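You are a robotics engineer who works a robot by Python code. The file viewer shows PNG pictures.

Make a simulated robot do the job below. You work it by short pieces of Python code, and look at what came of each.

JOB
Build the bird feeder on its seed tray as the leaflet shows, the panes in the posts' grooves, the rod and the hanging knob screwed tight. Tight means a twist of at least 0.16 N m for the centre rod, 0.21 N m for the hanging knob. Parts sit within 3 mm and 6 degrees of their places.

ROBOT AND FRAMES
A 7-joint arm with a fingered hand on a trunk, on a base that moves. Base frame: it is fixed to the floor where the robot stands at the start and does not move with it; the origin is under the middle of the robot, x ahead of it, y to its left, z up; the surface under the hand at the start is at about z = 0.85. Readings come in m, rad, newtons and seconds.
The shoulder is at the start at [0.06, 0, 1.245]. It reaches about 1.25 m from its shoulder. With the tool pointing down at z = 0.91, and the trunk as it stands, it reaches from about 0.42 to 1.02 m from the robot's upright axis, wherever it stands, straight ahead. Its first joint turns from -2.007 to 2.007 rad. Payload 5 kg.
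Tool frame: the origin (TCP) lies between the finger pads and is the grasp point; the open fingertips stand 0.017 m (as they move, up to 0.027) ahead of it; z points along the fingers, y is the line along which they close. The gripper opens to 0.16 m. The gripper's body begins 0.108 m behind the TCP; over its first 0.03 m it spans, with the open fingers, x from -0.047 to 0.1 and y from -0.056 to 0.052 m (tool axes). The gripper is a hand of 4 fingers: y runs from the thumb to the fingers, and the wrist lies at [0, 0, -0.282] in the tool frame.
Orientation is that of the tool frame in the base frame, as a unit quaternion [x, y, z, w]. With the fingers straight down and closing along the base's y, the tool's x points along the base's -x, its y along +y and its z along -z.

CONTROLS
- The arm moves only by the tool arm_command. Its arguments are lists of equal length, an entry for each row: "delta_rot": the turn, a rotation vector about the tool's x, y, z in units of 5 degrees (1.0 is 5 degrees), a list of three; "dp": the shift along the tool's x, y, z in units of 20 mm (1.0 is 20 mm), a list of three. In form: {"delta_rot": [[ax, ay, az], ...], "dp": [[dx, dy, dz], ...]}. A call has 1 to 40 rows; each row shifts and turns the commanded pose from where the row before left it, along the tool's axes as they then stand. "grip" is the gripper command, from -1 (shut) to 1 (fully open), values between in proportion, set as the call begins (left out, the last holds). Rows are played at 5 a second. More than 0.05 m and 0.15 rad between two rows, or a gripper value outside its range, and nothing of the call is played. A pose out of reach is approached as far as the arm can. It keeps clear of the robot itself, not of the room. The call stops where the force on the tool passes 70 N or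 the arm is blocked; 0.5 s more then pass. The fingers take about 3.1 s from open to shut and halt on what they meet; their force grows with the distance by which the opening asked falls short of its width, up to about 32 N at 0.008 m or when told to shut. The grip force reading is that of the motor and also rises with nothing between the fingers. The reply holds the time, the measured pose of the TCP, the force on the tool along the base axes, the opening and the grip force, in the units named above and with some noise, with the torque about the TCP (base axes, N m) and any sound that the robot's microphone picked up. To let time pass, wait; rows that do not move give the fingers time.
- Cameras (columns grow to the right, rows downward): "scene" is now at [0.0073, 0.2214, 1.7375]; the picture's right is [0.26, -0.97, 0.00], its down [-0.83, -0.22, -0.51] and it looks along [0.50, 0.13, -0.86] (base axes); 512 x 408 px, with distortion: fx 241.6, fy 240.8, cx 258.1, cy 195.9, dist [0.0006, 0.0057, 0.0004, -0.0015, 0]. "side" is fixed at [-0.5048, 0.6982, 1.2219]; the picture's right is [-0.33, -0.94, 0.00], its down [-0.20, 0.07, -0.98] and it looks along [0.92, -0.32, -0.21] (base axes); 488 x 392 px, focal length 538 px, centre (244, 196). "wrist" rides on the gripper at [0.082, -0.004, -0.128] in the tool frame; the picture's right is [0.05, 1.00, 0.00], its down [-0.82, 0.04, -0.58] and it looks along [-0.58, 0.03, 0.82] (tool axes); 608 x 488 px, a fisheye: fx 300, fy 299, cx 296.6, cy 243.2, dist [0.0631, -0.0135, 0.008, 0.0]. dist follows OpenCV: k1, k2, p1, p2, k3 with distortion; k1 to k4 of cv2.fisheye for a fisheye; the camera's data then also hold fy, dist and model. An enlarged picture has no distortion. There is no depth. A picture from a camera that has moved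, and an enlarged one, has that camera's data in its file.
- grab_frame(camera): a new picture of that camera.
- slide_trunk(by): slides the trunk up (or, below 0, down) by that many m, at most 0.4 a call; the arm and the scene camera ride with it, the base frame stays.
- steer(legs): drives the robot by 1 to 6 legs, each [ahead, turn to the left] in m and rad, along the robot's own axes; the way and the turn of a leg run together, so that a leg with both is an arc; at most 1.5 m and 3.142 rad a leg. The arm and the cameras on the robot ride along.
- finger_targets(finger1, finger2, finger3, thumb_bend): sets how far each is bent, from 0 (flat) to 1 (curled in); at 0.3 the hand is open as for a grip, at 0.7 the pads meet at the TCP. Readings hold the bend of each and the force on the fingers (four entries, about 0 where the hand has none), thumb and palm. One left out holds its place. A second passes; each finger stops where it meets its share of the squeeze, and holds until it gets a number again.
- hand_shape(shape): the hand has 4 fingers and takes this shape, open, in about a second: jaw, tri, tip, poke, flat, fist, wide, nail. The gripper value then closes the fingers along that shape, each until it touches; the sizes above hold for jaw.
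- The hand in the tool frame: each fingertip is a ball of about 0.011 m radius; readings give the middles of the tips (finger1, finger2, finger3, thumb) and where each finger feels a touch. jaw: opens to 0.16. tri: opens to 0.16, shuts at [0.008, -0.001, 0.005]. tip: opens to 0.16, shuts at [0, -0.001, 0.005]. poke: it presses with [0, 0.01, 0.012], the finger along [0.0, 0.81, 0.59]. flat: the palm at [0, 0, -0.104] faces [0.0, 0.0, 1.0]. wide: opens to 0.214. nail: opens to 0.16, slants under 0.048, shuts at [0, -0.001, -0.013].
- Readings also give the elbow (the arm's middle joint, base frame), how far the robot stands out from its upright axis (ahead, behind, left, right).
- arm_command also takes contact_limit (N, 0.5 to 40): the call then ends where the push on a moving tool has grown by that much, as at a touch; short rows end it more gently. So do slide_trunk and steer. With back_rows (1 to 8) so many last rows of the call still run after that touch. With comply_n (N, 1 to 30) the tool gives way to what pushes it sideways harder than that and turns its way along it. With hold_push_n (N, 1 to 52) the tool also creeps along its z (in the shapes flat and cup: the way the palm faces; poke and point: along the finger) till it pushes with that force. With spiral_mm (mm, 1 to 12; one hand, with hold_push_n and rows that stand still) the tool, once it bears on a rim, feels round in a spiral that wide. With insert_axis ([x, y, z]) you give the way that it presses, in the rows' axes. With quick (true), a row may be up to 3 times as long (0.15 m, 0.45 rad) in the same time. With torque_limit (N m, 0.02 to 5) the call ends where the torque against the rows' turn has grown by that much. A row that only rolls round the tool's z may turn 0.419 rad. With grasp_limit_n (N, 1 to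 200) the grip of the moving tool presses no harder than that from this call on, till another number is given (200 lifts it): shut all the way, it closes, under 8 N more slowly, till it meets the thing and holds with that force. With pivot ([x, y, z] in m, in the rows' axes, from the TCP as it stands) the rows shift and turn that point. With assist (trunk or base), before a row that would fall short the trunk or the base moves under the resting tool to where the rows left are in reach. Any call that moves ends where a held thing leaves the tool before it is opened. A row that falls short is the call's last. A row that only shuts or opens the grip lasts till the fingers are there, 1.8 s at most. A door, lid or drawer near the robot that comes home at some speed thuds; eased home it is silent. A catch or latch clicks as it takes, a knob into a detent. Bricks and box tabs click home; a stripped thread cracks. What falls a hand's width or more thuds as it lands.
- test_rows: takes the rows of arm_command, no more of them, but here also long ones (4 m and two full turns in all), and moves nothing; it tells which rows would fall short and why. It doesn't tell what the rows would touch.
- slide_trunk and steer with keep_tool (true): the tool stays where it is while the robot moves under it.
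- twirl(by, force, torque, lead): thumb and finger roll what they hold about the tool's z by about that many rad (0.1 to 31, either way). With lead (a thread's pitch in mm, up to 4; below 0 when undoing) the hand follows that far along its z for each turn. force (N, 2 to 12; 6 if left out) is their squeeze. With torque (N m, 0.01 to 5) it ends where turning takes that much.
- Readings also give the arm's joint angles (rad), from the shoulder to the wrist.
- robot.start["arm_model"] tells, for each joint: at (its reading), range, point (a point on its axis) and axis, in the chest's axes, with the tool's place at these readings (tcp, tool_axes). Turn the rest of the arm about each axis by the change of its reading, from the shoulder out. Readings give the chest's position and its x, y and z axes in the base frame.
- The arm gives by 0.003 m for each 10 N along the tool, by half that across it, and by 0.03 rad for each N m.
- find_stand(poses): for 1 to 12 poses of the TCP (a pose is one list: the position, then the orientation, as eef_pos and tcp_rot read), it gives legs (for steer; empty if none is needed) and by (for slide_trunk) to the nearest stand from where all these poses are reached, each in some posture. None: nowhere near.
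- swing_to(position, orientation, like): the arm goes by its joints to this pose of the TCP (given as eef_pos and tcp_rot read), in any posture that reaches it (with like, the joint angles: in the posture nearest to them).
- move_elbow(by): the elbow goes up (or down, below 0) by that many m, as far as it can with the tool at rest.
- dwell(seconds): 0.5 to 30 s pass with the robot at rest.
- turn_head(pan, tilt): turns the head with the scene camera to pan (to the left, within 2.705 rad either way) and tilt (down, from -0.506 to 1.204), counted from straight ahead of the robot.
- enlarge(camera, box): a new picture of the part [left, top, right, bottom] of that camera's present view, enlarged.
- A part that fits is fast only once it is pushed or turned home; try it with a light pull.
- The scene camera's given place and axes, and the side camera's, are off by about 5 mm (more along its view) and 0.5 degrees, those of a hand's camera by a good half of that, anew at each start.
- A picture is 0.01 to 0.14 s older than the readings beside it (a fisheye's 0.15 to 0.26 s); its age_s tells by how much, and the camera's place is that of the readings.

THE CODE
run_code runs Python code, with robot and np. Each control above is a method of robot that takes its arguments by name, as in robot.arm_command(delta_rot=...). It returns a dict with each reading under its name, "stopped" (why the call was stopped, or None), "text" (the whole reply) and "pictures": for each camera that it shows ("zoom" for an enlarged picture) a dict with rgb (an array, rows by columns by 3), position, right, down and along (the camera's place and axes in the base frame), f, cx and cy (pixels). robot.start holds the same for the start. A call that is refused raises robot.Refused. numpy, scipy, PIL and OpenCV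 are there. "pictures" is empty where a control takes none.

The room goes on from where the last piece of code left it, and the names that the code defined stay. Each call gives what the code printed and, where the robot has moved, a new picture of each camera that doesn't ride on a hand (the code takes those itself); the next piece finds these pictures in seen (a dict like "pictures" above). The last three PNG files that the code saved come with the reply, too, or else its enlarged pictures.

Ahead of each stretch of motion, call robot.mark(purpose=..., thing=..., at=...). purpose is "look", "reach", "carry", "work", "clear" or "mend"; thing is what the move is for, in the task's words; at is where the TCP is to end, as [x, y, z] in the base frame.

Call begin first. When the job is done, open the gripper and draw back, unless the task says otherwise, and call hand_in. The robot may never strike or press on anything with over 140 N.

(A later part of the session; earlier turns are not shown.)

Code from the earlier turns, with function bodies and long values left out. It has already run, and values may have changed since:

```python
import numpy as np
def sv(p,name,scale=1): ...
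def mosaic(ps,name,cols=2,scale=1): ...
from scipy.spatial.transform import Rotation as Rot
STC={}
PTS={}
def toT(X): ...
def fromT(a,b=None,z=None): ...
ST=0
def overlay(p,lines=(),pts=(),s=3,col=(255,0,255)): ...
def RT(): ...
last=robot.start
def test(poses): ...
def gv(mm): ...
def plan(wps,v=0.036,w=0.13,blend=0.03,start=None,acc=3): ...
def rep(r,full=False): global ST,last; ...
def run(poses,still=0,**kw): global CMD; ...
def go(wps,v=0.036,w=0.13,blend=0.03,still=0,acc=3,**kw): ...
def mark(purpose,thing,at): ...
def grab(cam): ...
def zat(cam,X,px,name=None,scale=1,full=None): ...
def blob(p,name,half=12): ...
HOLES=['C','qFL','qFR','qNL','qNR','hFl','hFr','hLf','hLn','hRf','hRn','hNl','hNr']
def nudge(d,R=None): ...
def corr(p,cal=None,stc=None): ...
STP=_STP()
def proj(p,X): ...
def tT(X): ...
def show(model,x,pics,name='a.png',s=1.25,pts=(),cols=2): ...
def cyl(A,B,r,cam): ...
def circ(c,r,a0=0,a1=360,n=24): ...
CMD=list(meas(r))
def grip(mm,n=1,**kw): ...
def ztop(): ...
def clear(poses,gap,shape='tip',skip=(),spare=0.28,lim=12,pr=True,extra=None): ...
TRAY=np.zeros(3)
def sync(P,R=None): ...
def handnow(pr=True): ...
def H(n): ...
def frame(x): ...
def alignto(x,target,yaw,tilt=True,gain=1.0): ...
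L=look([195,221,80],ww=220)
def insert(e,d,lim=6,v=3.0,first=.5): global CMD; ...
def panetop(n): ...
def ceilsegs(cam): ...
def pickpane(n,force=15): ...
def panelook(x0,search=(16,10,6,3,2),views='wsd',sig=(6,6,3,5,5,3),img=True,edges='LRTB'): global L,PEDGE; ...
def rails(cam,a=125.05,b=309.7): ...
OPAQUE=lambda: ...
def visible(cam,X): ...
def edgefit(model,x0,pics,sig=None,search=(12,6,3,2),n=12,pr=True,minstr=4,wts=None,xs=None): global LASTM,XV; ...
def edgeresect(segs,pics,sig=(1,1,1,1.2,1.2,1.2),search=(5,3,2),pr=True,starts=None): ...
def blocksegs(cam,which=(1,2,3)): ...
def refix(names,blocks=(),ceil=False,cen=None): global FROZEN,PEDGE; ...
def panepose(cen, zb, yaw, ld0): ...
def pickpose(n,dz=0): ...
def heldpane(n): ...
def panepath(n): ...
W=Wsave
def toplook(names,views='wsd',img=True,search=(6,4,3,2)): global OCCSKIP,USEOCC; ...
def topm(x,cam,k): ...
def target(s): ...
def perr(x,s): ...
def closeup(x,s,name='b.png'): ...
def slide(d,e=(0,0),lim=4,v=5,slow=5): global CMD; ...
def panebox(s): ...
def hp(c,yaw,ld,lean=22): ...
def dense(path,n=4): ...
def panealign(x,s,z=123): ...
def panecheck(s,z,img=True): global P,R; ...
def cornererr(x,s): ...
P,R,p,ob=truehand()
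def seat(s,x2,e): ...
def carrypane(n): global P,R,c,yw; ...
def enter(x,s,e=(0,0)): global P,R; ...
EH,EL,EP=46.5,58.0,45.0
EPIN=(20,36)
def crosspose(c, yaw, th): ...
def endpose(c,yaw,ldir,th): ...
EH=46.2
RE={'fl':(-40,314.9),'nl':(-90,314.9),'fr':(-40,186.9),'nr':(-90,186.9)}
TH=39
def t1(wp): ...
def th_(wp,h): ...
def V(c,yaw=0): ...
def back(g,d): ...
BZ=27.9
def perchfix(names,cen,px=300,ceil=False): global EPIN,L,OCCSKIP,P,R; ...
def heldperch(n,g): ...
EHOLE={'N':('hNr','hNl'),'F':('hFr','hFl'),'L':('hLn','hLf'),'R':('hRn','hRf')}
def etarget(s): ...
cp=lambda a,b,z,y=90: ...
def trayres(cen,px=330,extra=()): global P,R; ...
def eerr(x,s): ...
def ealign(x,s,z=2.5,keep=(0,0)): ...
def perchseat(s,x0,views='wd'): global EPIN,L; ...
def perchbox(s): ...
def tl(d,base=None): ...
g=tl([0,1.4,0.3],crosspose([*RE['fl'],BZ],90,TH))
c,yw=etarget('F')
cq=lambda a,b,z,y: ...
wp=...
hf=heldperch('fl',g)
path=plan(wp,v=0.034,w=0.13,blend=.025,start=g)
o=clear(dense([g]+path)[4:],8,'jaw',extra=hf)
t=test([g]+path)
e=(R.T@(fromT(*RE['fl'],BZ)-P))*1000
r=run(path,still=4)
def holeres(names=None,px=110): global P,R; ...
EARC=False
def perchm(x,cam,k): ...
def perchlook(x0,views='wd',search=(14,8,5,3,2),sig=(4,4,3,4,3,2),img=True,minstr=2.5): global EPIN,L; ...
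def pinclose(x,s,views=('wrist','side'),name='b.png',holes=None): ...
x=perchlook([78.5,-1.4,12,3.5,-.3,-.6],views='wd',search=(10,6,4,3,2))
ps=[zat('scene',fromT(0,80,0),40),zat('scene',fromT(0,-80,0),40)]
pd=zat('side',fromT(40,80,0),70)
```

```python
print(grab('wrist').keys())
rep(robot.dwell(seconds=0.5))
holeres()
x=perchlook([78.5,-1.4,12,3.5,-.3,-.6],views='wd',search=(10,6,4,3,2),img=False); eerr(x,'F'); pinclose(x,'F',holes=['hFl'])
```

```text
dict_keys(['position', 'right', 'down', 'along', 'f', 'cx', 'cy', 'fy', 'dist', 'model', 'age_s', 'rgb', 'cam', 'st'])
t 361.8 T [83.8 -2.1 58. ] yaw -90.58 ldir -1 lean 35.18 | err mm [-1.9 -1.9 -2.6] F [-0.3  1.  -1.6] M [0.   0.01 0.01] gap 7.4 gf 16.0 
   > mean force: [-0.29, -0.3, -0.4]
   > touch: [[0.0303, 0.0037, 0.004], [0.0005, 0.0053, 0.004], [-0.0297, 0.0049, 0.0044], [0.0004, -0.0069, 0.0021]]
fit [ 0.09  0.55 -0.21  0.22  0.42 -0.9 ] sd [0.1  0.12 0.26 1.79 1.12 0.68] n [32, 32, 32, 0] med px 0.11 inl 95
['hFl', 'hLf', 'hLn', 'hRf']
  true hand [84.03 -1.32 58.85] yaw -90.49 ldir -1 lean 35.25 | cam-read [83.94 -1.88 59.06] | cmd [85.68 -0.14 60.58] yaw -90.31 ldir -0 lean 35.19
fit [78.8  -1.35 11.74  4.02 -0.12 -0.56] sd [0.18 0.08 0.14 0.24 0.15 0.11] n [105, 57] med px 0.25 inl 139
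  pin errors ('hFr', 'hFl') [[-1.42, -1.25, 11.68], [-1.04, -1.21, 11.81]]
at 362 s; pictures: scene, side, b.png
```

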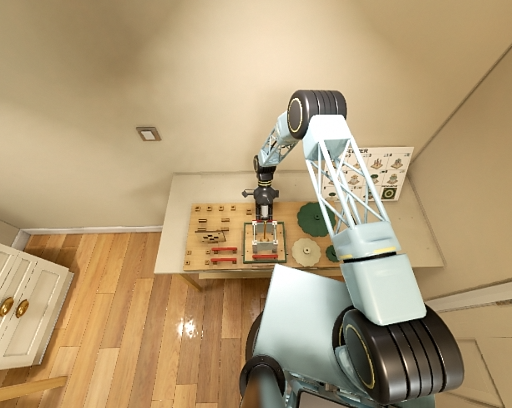

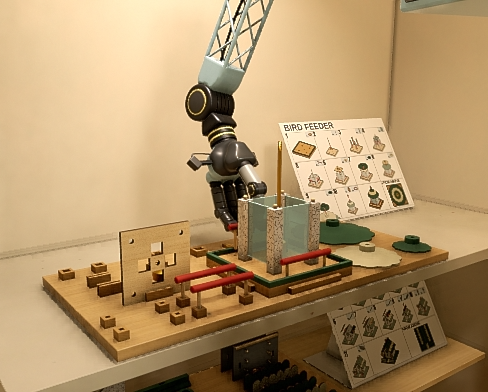

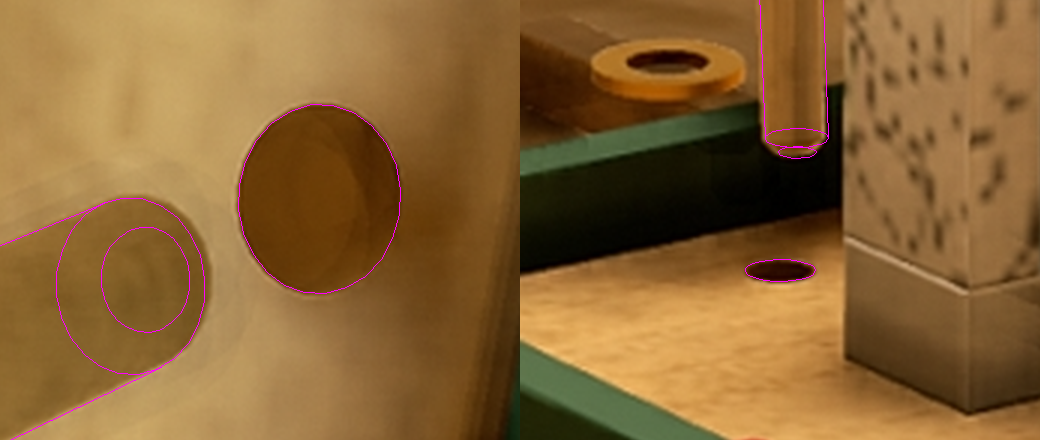

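```python
def ealign(x,s,z=2.5,keep=(0,0),off=(0,0)):
    c,yw=etarget(s); x=np.array(x,float).copy(); x[3]-=keep[0]; x[4]-=keep[1]
    while x[5]-yw>90: yw+=180
    while x[5]-yw<-90: yw-=180
    g=alignto(x,[c[0]+off[0],c[1]+off[1],z],yw); r=go([g],v=0.006,acc=2,still=5); return c,yw
c,yw=ealign(x,'F',keep=(2,0))
holeres()
x=perchlook([c[0],c[1],2.5,2,0,yw],sig=(2,2,2,1,1,1),search=(10,6,3,2),img=False); E=eerr(x,'F'); pinclose(x,'F',holes=['hFl'])
sync(P); clear([nudge([0,0,-z]) for z in (0,8,17)],8,'jaw')
```

```text
t 363.5 T [83.3 -0.7 49. ] yaw -90.15 ldir -1 lean 33.09 | err mm [-1.8 -1.9 -2.5] F [ 0.3  0.2 -0.1] M [ 0.02 -0.02 -0.02] gap 7.4 gf 16.0 
   > mean force: [0.01, -0.08, -0.04]
   > touch: [[0.0306, 0.0037, 0.0037], [0.0, 0.0054, 0.0045], [-0.0298, 0.0052, 0.0038], [-0.0006, -0.0066, 0.0025]]
   > joints allow a turn about the tool's z of: [3.316, -4.014]
fit [ 0.02  0.22 -0.11  2.11  0.84  0.53] sd [0.08 0.07 0.17 0.95 1.   0.55] n [23, 32, 32, 9] med px 0.14 inl 88
['hFl', 'hLf', 'hLn', 'hRf']
  true hand [83.61 -0.61 50.09] yaw -90.12 ldir -1 lean 33.13 | cam-read [83.59 -0.83 50.19] | cmd [85.17  1.22 51.55] yaw -90.10 ldir 0 lean 33.16
fit [80.16 -0.55  2.59  1.67 -0.38 -0.39] sd [0.17 0.08 0.13 0.23 0.15 0.1 ] n [105, 58] med px 0.28 inl 138
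  pin errors ('hFr', 'hFl') [[0.07, -0.45, 2.31], [0.2, -0.41, 2.88]]
clear: [('f1', 'rimF', -0.8, 2), ('f2', 'rimF', -0.7, 2), ('f3', 'rimF', -0.7, 2), ('th', 'paneF', 4.0, 1), ('f1', 'tray', 9.2, 2), ('f2', 'tray', 9.3, 2), ('f3', 'tray', 9.3, 2)]
at 364 s; pictures: scene, side, b.png
```

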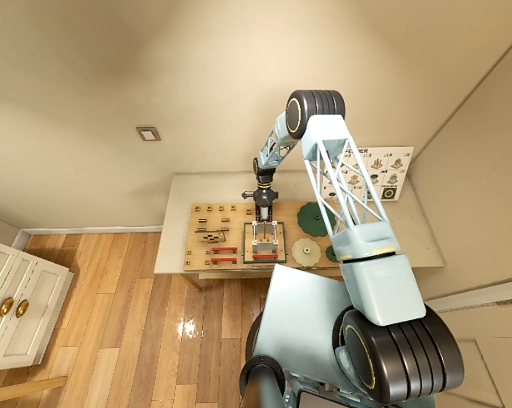

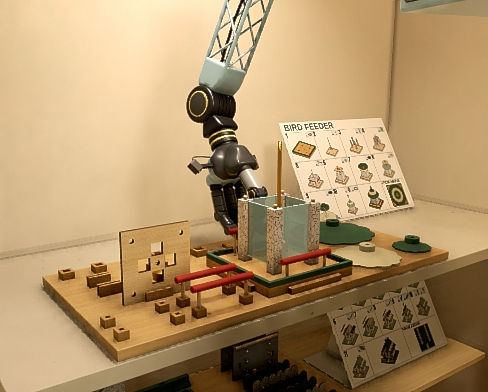

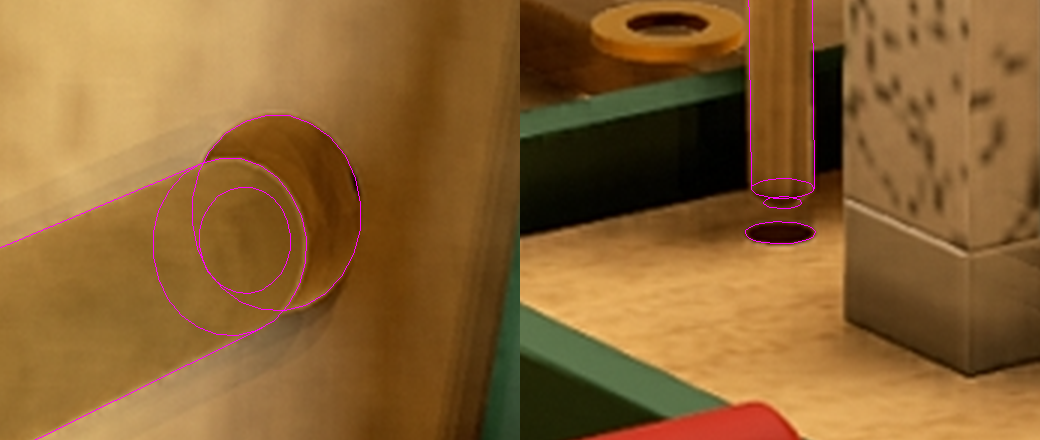

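```python
z0=toT(CMD[0])[2]; r=insert([0.35,-0.35],17.2,lim=3.5,v=2.5)
if not r['stopped']: r=run([],still=2)
holeres(['hLf','hLn'])
x2=perchseat('F',[c[0],c[1],x[2]-(z0-toT(CMD[0])[2]),1.5,0,yw]); print(r['finger forces'])
```

```text
t 365.8 T [82.3  0.1 33.7] yaw -90.24 ldir -1 lean 33.09 | err mm [-0.9  0.4  0.8] F [-0.1  0.7  1.6] M [-0.07 -0.04  0.  ] gap 6.3 gf 16.1 
   > touch: [[0.0304, 0.004, 0.005], [0.0001, 0.0047, 0.0043], [-0.0303, 0.004, 0.0047], [0.0004, -0.0067, 0.0016]]
   > joints allow a turn about the tool's z of: [3.316, -4.014]
   went down 15.3
t 366.3 T [82.6  0.2 33.7] yaw -90.24 ldir -1 lean 33.09 | err mm [-0.7  0.4  0.8] F [-0.2 -0.1  1. ] M [-0.01  0.    0.04] gap 6.3 gf 15.9 
   > mean force: [-0.37, -0.03, 1.06]
   > touch: [[0.0307, 0.0045, 0.0049], [0.0008, 0.0043, 0.0045], [-0.0303, 0.0036, 0.0056], [0.0001, -0.0061, 0.0026]]
   > joints allow a turn about the tool's z of: [3.316, -4.014]
fit [-0.52  0.32 -0.24  0.02 -0.16 -0.36] sd [0.23 0.08 0.46 1.98 1.82 0.8 ] n [32, 32] med px 0.10 inl 64
['hLf', 'hLn']
  true hand [83.19  0.2  33.26] yaw -90.12 ldir -1 lean 33.19 | cam-read [83.71 -0.11 33.5 ] | cmd [83.26 -0.26 32.89] yaw -90.10 ldir 0 lean 33.16
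fit [ 80.42   0.02 -14.17   0.58   0.    -0.36] sd [0.26 0.11 0.16 0.35 0.19 0.13] n [98, 66] med px 0.33 inl 129
[5.2, 4.5, 5.2, 0.1, 15.2, 0.0]
at 366 s; pictures: scene, side, a.png
```

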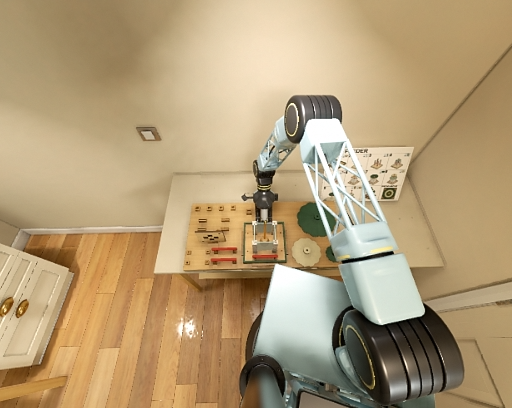

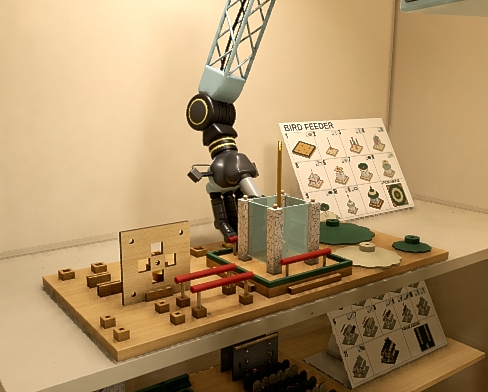

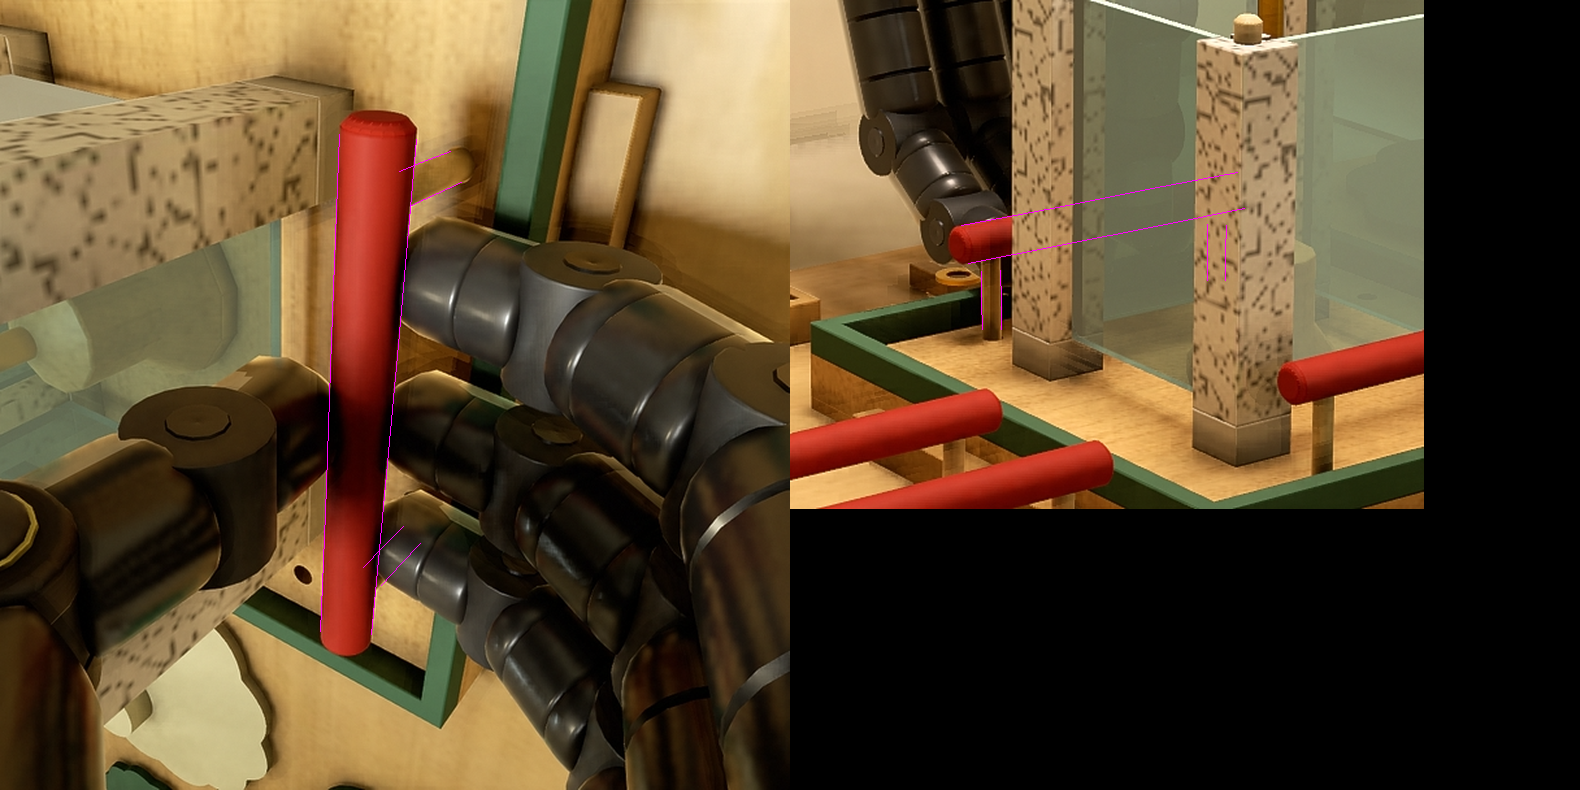

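```python
perchbox('F'); sync(P)
rel=[tl([0,-1.2,-1.6]),tl([0,-1.7,-4])]
clear(rel,17,'jaw')
ETH=16
g=endpose([*RE['nr'],BZ],0,0,ETH); hov=(g[0]+[0,0,.075],g[1])
wp=[tl([0,-1.2,-45]),crosspose([118,70,130],-80,34),endpose([60,190,175],-40,0,24),endpose([-70,187,150],-5,0,ETH),hov]
path=plan(wp,v=0.036,w=0.13,blend=.025,start=rel[-1]); o=clear(dense(rel+path),17,'jaw'); t=test(rel+path); print(len(path),t)
print('open'); clear([hov],160); clear([(g[0]+[0,0,z/1000],g[1]) for z in range(0,76,5)],128)
c,yw=etarget('R'); ep=lambda a,b,z,y:endpose([a,b,z],y,y,ETH)
wq=[ep(-90,186.9,75,0),ep(-135,100,95,-5),ep(-150,-30,95,-25),ep(-90,-135,90,-65),ep(-3,-100,72,-88),ep(c[0],c[1]-1.5,58,yw)]
pq=plan(wq,v=0.034,w=0.13,blend=.03,start=g); hf=heldperch('nr',g)
CM=list(CMD); CMD=list(g); clear(dense(pq),114,extra=hf,skip=('rackperchnr',)); CMD=CM
print(len(pq),t1([path[0],path[5],path[10],hov,g]+pq+[ep(c[0],c[1],32,yw)]),c,yw)
```

```text
clear: [('f1', 'rimF', -1.1, 0), ('f2', 'rimF', -1.0, 0), ('f3', 'rimF', -1.0, 0), ('th', 'perchF', 1.7, 0), ('th', 'paneF', 2.6, 0), ('f2', 'perchF', 2.8, 1), ('f3', 'perchF', 2.8, 1), ('f1', 'perchF', 2.9, 1), ('f1', 'tray', 8.9, 0), ('f2', 'tray', 9.0, 0)]
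clear: [('f1', 'rimF', -2.6, 0), ('f2', 'rimF', -2.5, 0), ('f3', 'rimF', -2.5, 0), ('th', 'perchF', 0.8, 0), ('th', 'paneF', 2.6, 2), ('f2', 'perchF', 2.8, 7), ('f3', 'perchF', 2.8, 7), ('f1', 'perchF', 2.9, 7), ('f1', 'tray', 7.4, 0), ('f2', 'tray', 7.5, 0)]
18 every row is in reach
fingertips at the last pose, as now bent (base frame): [[0.233, 0.473, 0.997], [0.26, 0.482, 0.989], [0.288, 0.489, 0.981], [0.269, 0.453, 0.99]]
open
clear: all > 12
clear: [('f2', 'rackperchnr', 5.1, 0), ('th', 'rackperchnr', 5.1, 0), ('th', 'rimL', 7.4, 0), ('th', 'rimN', 7.5, 0)]
clear: [('f1', 'postNR', -17.6, 54), ('f3', 'postNL', -17.3, 40), ('f3', 'postNR', -15.8, 47), ('f3', 'paneR', -13.3, 48), ('f3', 'paneN', -13.1, 45), ('f1', 'paneR', -12.5, 55), ('f1', 'paneN', -11.5, 54), ('f2', 'postNR', -10.0, 51), ('f1', 'postNL', -5.6, 47), ('f1', 'postFR', -5.1, 61)]
20 every row is in reach [ -0.3921 -79.6626] -90.31339869773693
at 366 s; pictures: scene, side
```

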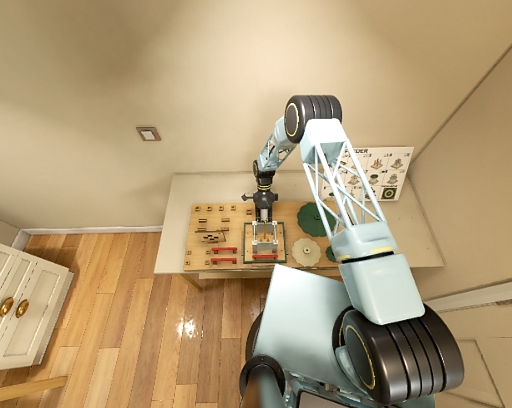

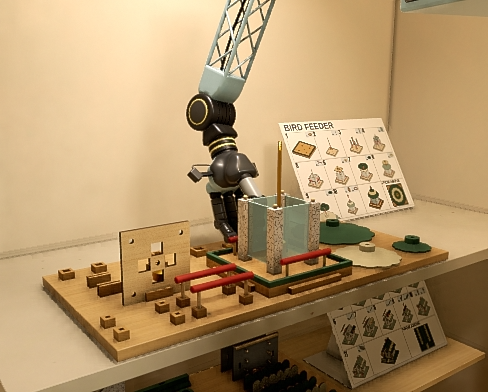

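```python
wq=[ep(-90,186.9,75,0),ep(-140,110,98,0),ep(-146,-80,98,-3),ep(-95,-195,95,-42),ep(-5,-135,82,-86),ep(c[0],c[1]-4,66,yw),ep(c[0],c[1]-1.5,58,yw)]
pq=plan(wq,v=0.036,w=0.13,blend=.03,start=g)
CM=list(CMD); CMD=list(g); o=clear(dense(pq),114,extra=hf,skip=('rackperchnr',)); clear([ep(c[0],c[1],32,yw)],114); clear([ep(c[0],c[1],z,yw) for z in (32,40,60,80)],126); CMD=CM
print(len(pq),t1([path[0],path[5],path[10],hov,g]+pq+[ep(c[0],c[1],32,yw)]))
rel=[tl([0,-1.4,-2.2]),tl([0,-1.7,-4.5])]
mark('clear','perch',tl([0,-1.2,-45])[0]); r=run(rel,still=1,grip=gv(16.5)); print(r['finger forces'],r['fingertips'])
p=zat('wrist',fromT(80,0,30),260); sv(p,'a.png',1.2)
```

```text
clear: [('f3', 'postNR', -20.7, 52), ('f3', 'paneR', -12.1, 53), ('f3', 'paneN', -11.1, 52), ('f1', 'postNR', -8.6, 59), ('held', 'board', 2.9, 0), ('f1', 'paneN', 6.9, 58), ('f1', 'paneR', 7.5, 59), ('f1', 'postFR', 8.4, 99), ('held', 'rimR', 8.5, 98), ('held', 'tray', 11.6, 99)]
clear: [('f1', 'perchF', 1.5, 0), ('f1', 'postFR', 5.4, 0), ('f3', 'rimF', 7.6, 0), ('f3', 'rimR', 7.6, 0), ('th', 'perchN', 8.2, 0), ('f2', 'perchF', 11.7, 0)]
clear: [('f1', 'perchF', 1.5, 0), ('f1', 'postFR', 5.4, 0), ('th', 'perchN', 6.5, 0), ('f3', 'rimF', 7.6, 0), ('f3', 'rimR', 7.6, 0), ('f2', 'perchF', 9.8, 0)]
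25 every row is in reach
t 367.4 T [84.1 -1.7 37.4] yaw -90.15 ldir -1 lean 33.09 | err mm [-0.1 -1.9 -0.5] F [-0.   0.3  0.1] M [ 0.01 -0.   -0.01] gap 14.7 gf 0.0 
   > joints allow a turn about the tool's z of: [3.316, -4.014]
[0.0, 0.0, 0.1, 0.0, 0.1, 0.0] [[0.0291, 0.0169, 0.0067], [0.0006, 0.0172, 0.0055], [-0.03, 0.017, 0.0074], [-0.0003, -0.0217, 0.0044]]
at 367 s; pictures: scene, side, a.png
```

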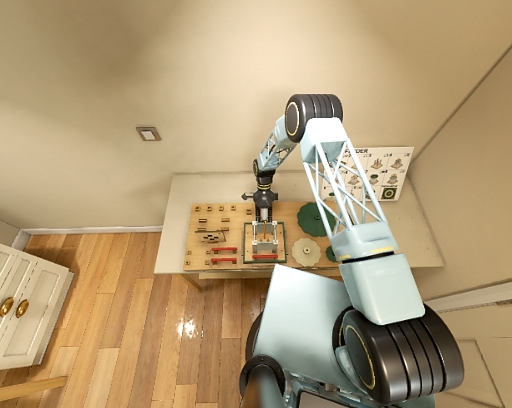

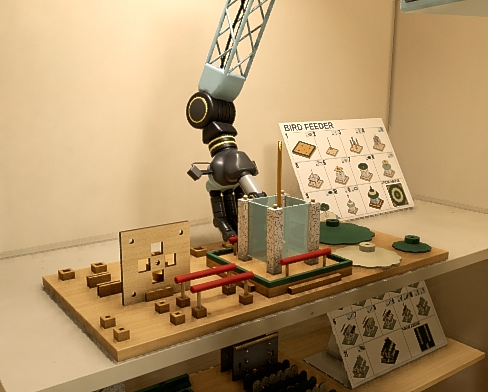

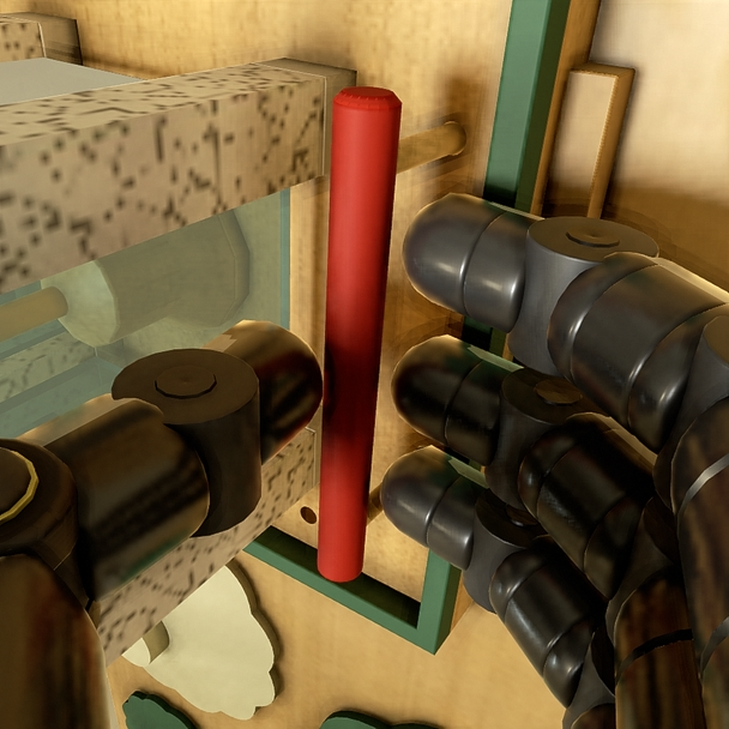

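```python
ETH=19
g=endpose([*RE['nr'],BZ],0,0,ETH); hov=(g[0]+[0,0,.05],g[1]); hf=heldperch('nr',g)
wq=[ep(-90,186.9,75,0),ep(-142,110,98,0),ep(-150,-150,100,-4),ep(-95,-205,100,-45),ep(-5,-135,82,-86),ep(c[0],c[1]-4,66,yw),ep(c[0],c[1]-1.5,58,yw)]
pq=plan(wq,v=0.038,w=0.13,blend=.03,start=g)
CM=list(CMD); CMD=list(g); o=clear(dense(pq),114,extra=hf,skip=('rackperchnr',)); clear([ep(c[0],c[1],32,yw)],114); CMD=CM
wp=[tl([0,0.6,-42]),crosspose([118,70,130],-80,34),endpose([60,190,175],-40,0,24),endpose([-70,187,150],-5,0,ETH),hov]
path=plan(wp,v=0.036,w=0.13,blend=.025); o2=clear(dense(path),17,'jaw'); clear([hov],160); clear([hov],160,'jaw')
t=t1(path[::2]+[hov,g]+pq+[ep(c[0],c[1],32,yw)]); print(len(pq),t)
assert t.startswith('every')
mark('reach','perch',g[0]); r=run(path)
rep(robot.hand_shape(shape='tip'))
perchfix(['nr','fr'],(-75,187,20),px=330,ceil=True)
```

```text
clear: [('f3', 'postNR', -2.3, 54), ('held', 'board', 3.1, 0), ('f1', 'postNR', 8.0, 62), ('held', 'rimR', 8.4, 102), ('f1', 'postFR', 11.3, 103), ('held', 'tray', 11.6, 103)]
clear: [('f1', 'perchF', 2.3, 0), ('f3', 'rimF', 6.1, 0), ('f3', 'rimR', 6.1, 0), ('th', 'perchN', 8.2, 0), ('f1', 'postFR', 9.2, 0), ('f2', 'perchF', 11.7, 0)]
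clear: [('th', 'perchF', 3.1, 0), ('f3', 'perchF', 3.3, 0), ('f2', 'perchF', 3.4, 0), ('f1', 'perchF', 3.4, 0), ('f1', 'rimF', 4.0, 0), ('f2', 'rimF', 4.1, 0), ('f3', 'rimF', 4.1, 0), ('th', 'paneF', 5.4, 0)]
clear: all > 12
clear: all > 12
26 every row is in reach
t 371.8 T [-88.2 186.8  82.2] yaw -0.33 ldir -3 lean 18.84 | err mm [ 0.2 -0.5 -0.2] F [ 0.   0.  -0.1] M [-0.03  0.01  0.03] gap 15.1 gf 0.1 
   > joints allow a turn about the tool's z of: [4.887, -2.967]
t 372.7 T [-90.1 187.1  82.6] yaw -0.33 ldir -3 lean 18.95 | err mm [-1.7 -0.2  0.2] F [ 0.1  0.1 -0.3] M [-0.   -0.01  0.02] gap 160.0 gf 0.1 
fit [ 1.26  0.02  1.27 -0.05 -0.39  0.3 ] sd [0.09 0.13 0.17 1.15 1.15 0.92] n [289] med px 0.13 inl 286
  true hand [-87.36 188.04  81.64] yaw -0.22 ldir -3 lean 18.87 | cam-read [-88.62 188.02  80.37] | cmd [-88.44 187.33  82.45] yaw -0.14 ldir -3 lean 19.02
at 373 s; pictures: scene, side, a.png
```

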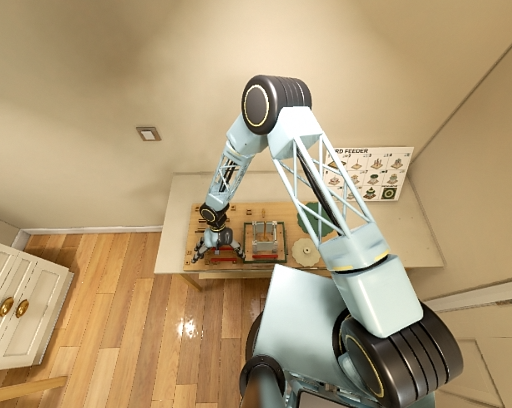

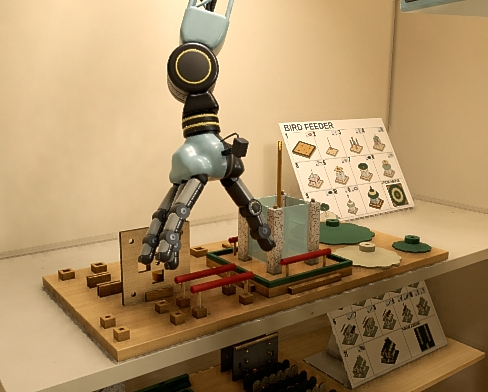

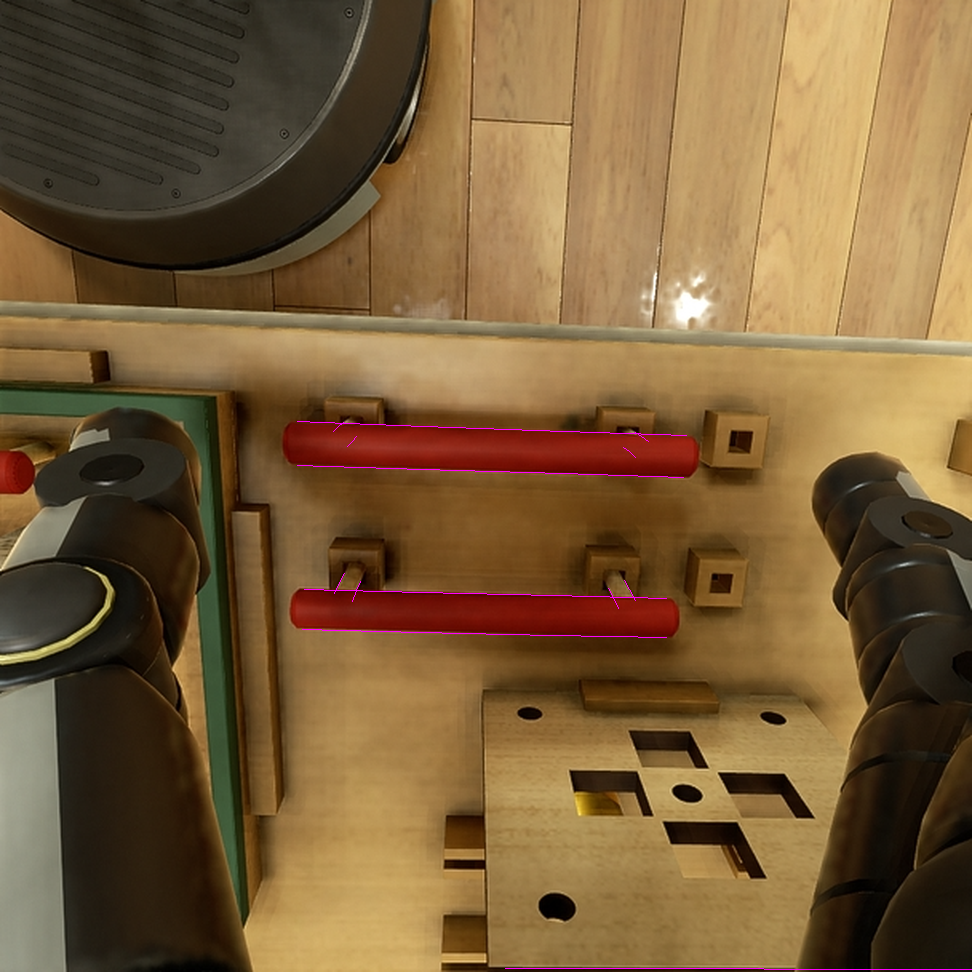

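```python
def endpick(n,g,names):
    sync(P); r=go([g],v=0.011,acc=3,still=4,grip=gv(128))
    perchfix(names,(RE[n][0],187,20),px=330)
    tips=np.array(last['fingertips'])[[1,3]]; X=toT(P+tips@R.T); print('tips',X.round(1).tolist(),'bar',RE[n],BZ)
    return X
X=endpick('nr',g,['nr','fr'])
if abs(X[:,0]-RE['nr'][0]).max()<1.6 and abs(X[:,2]-BZ).max()<1.8:
    r=grip(0,grasp_limit_n=14); print(r['fingertips'],r['finger forces'],r['bend'])
```

```text
t 375.0 T [-89.  187.3  34.3] yaw -0.33 ldir -3 lean 18.95 | err mm [-0.6 -0.   1.9] F [0.5 0.4 1.3] M [ 0.01 -0.02  0.  ] gap 128.1 gf 0.0 
   > mean force: [0.05, -0.06, 0.21]
   > joints allow a turn about the tool's z of: [4.887, -2.967]
fit [ 0.82 -0.1   0.38  0.21  0.12 -0.91] sd [0.06 0.09 0.17 1.14 1.12 0.88] n [283] med px 0.21 inl 256
  true hand [-87.52 187.39  32.85] yaw -0.19 ldir -3 lean 18.87 | cam-read [-88.34 187.49  32.47] | cmd [-88.44 187.33  32.45] yaw -0.14 ldir -3 lean 19.02
tips [[-88.8, 262.9, 28.3], [-90.0, 111.0, 27.8]] bar (-90, 186.9) 27.9
t 376.3 T [-89.  187.8  34.6] yaw -0.33 ldir -3 lean 18.84 | err mm [-0.5  0.5  2.2] F [-0.   0.6  0.1] M [-0.02  0.02  0.  ] gap 111.1 gf 13.9 
   > mean force: [-0.1, 0.3, 0.14]
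   > touch: [-, [0.0002, 0.0559, 0.0056], -, [0.0004, -0.0602, 0.0053]]
   > joints allow a turn about the tool's z of: [4.887, -2.967]
[[0.03, 0.12, -0.0114], [0.0004, 0.0648, 0.0061], [-0.0307, 0.1205, -0.0108], [-0.0002, -0.0703, 0.0042]] [0.1, 8.9, 0.0, 0.0, 7.8, 0.0] [0.06, 0.43, 0.04, 0.42]
at 376 s; pictures: scene, side, a.png
```

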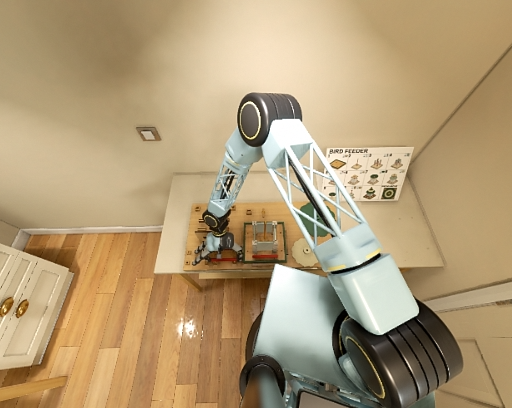

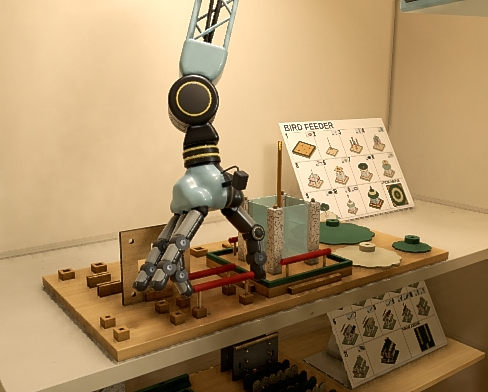

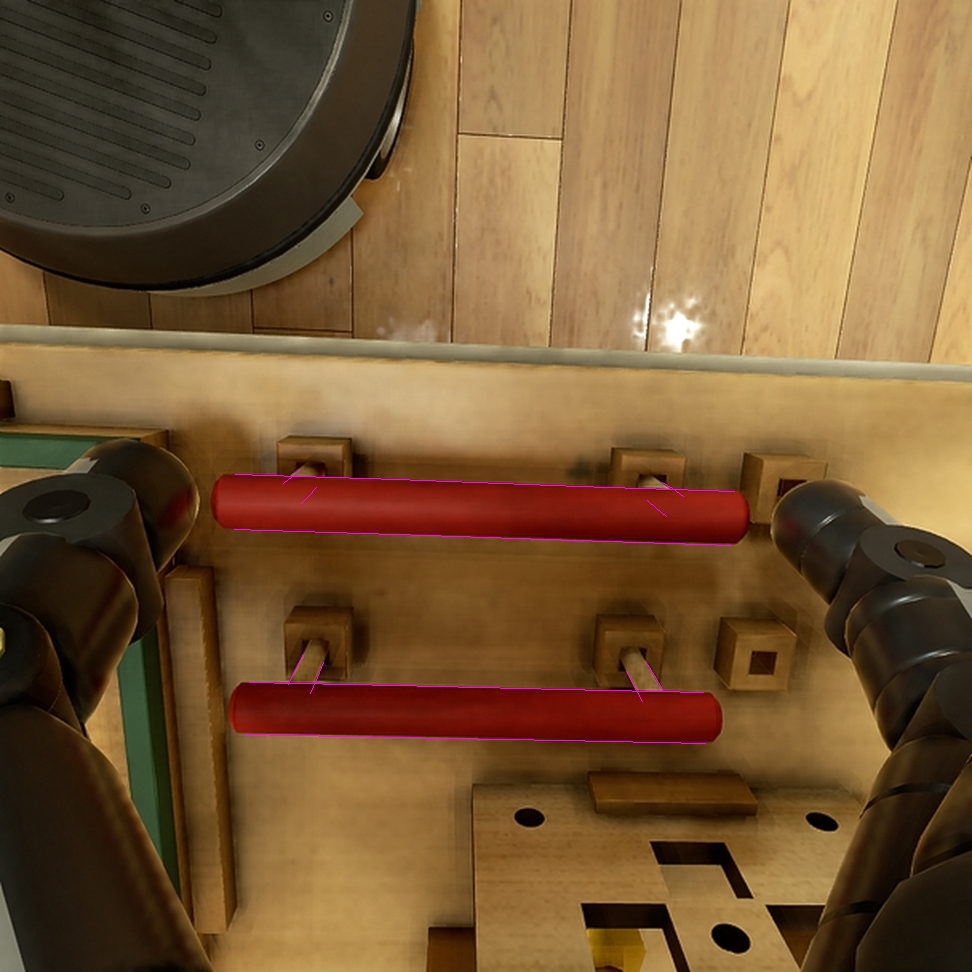

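```python
W.pop('rackperchnr')
wq=[nudge([0,0,48]),ep(-144,110,100,0),ep(-155,-175,100,-4),ep(-90,-212,100,-48),ep(-3,-135,82,-86),ep(c[0]+2,c[1]-4,66,yw),ep(c[0]+2,c[1]-1.5,58,yw)]
pq=plan(wq,v=0.038,w=0.13,blend=.025); o=clear(dense(pq),111,extra=hf); t=t1(pq); print(len(pq),t)
assert t.startswith('every') and o[0][1][0]>1.5
mark('carry','perch',ep(c[0],c[1],32,yw)[0]); r=run(pq,still=6)
holeres()
x=perchlook([c[0],c[1]-1.5,12,0,0,yw],views='wds'); eerr(x,'R'); pinclose(x,'R',views=('wrist','scene','side'))
```

```text
clear: [('held', 'board', 3.2, 0), ('held', 'rimR', 8.4, 102), ('held', 'tray', 11.6, 103)]
26 every row is in reach
t 383.1 T [ -1.2 -83.2  61.6] yaw -90.45 ldir -92 lean 19.08 | err mm [-3.2 -0.4 -0.9] F [-0.3 -0.2  0.2] M [ 0.01  0.03 -0.04] gap 117.6 gf 14.1 
   > mean force: [0.16, 0.03, -0.41]
   > touch: [-, [-0.0002, 0.0555, 0.0059], -, [-0.0002, -0.0601, 0.0045]]
   > joints allow a turn about the tool's z of: [4.538, -4.712]
fit [-1.08  1.57 -0.6   0.18  0.12 -0.04] sd [0.14 0.13 0.14 1.99 1.97 0.71] n [0, 26, 30] med px 0.09 inl 48
['hFl', 'hRf', 'hRn']
  true hand [  0.67 -83.25  62.08] yaw -90.39 ldir -93 lean 18.99 | cam-read [  1.75 -84.82  62.67] | cmd [  2.03 -82.73  62.55] yaw -90.46 ldir -93 lean 19.02
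fit [ -1.76 -80.77  11.52   0.58  -0.08 -90.26] sd [0.07 0.08 0.08 0.1  0.12 0.05] n [156, 106, 119] med px 0.33 inl 273
  pin errors ('hRn', 'hRf') [[-1.39, -1.15, 11.97], [-1.35, -1.07, 11.06]]
at 383 s; pictures: scene, side, a.png, b.png
```

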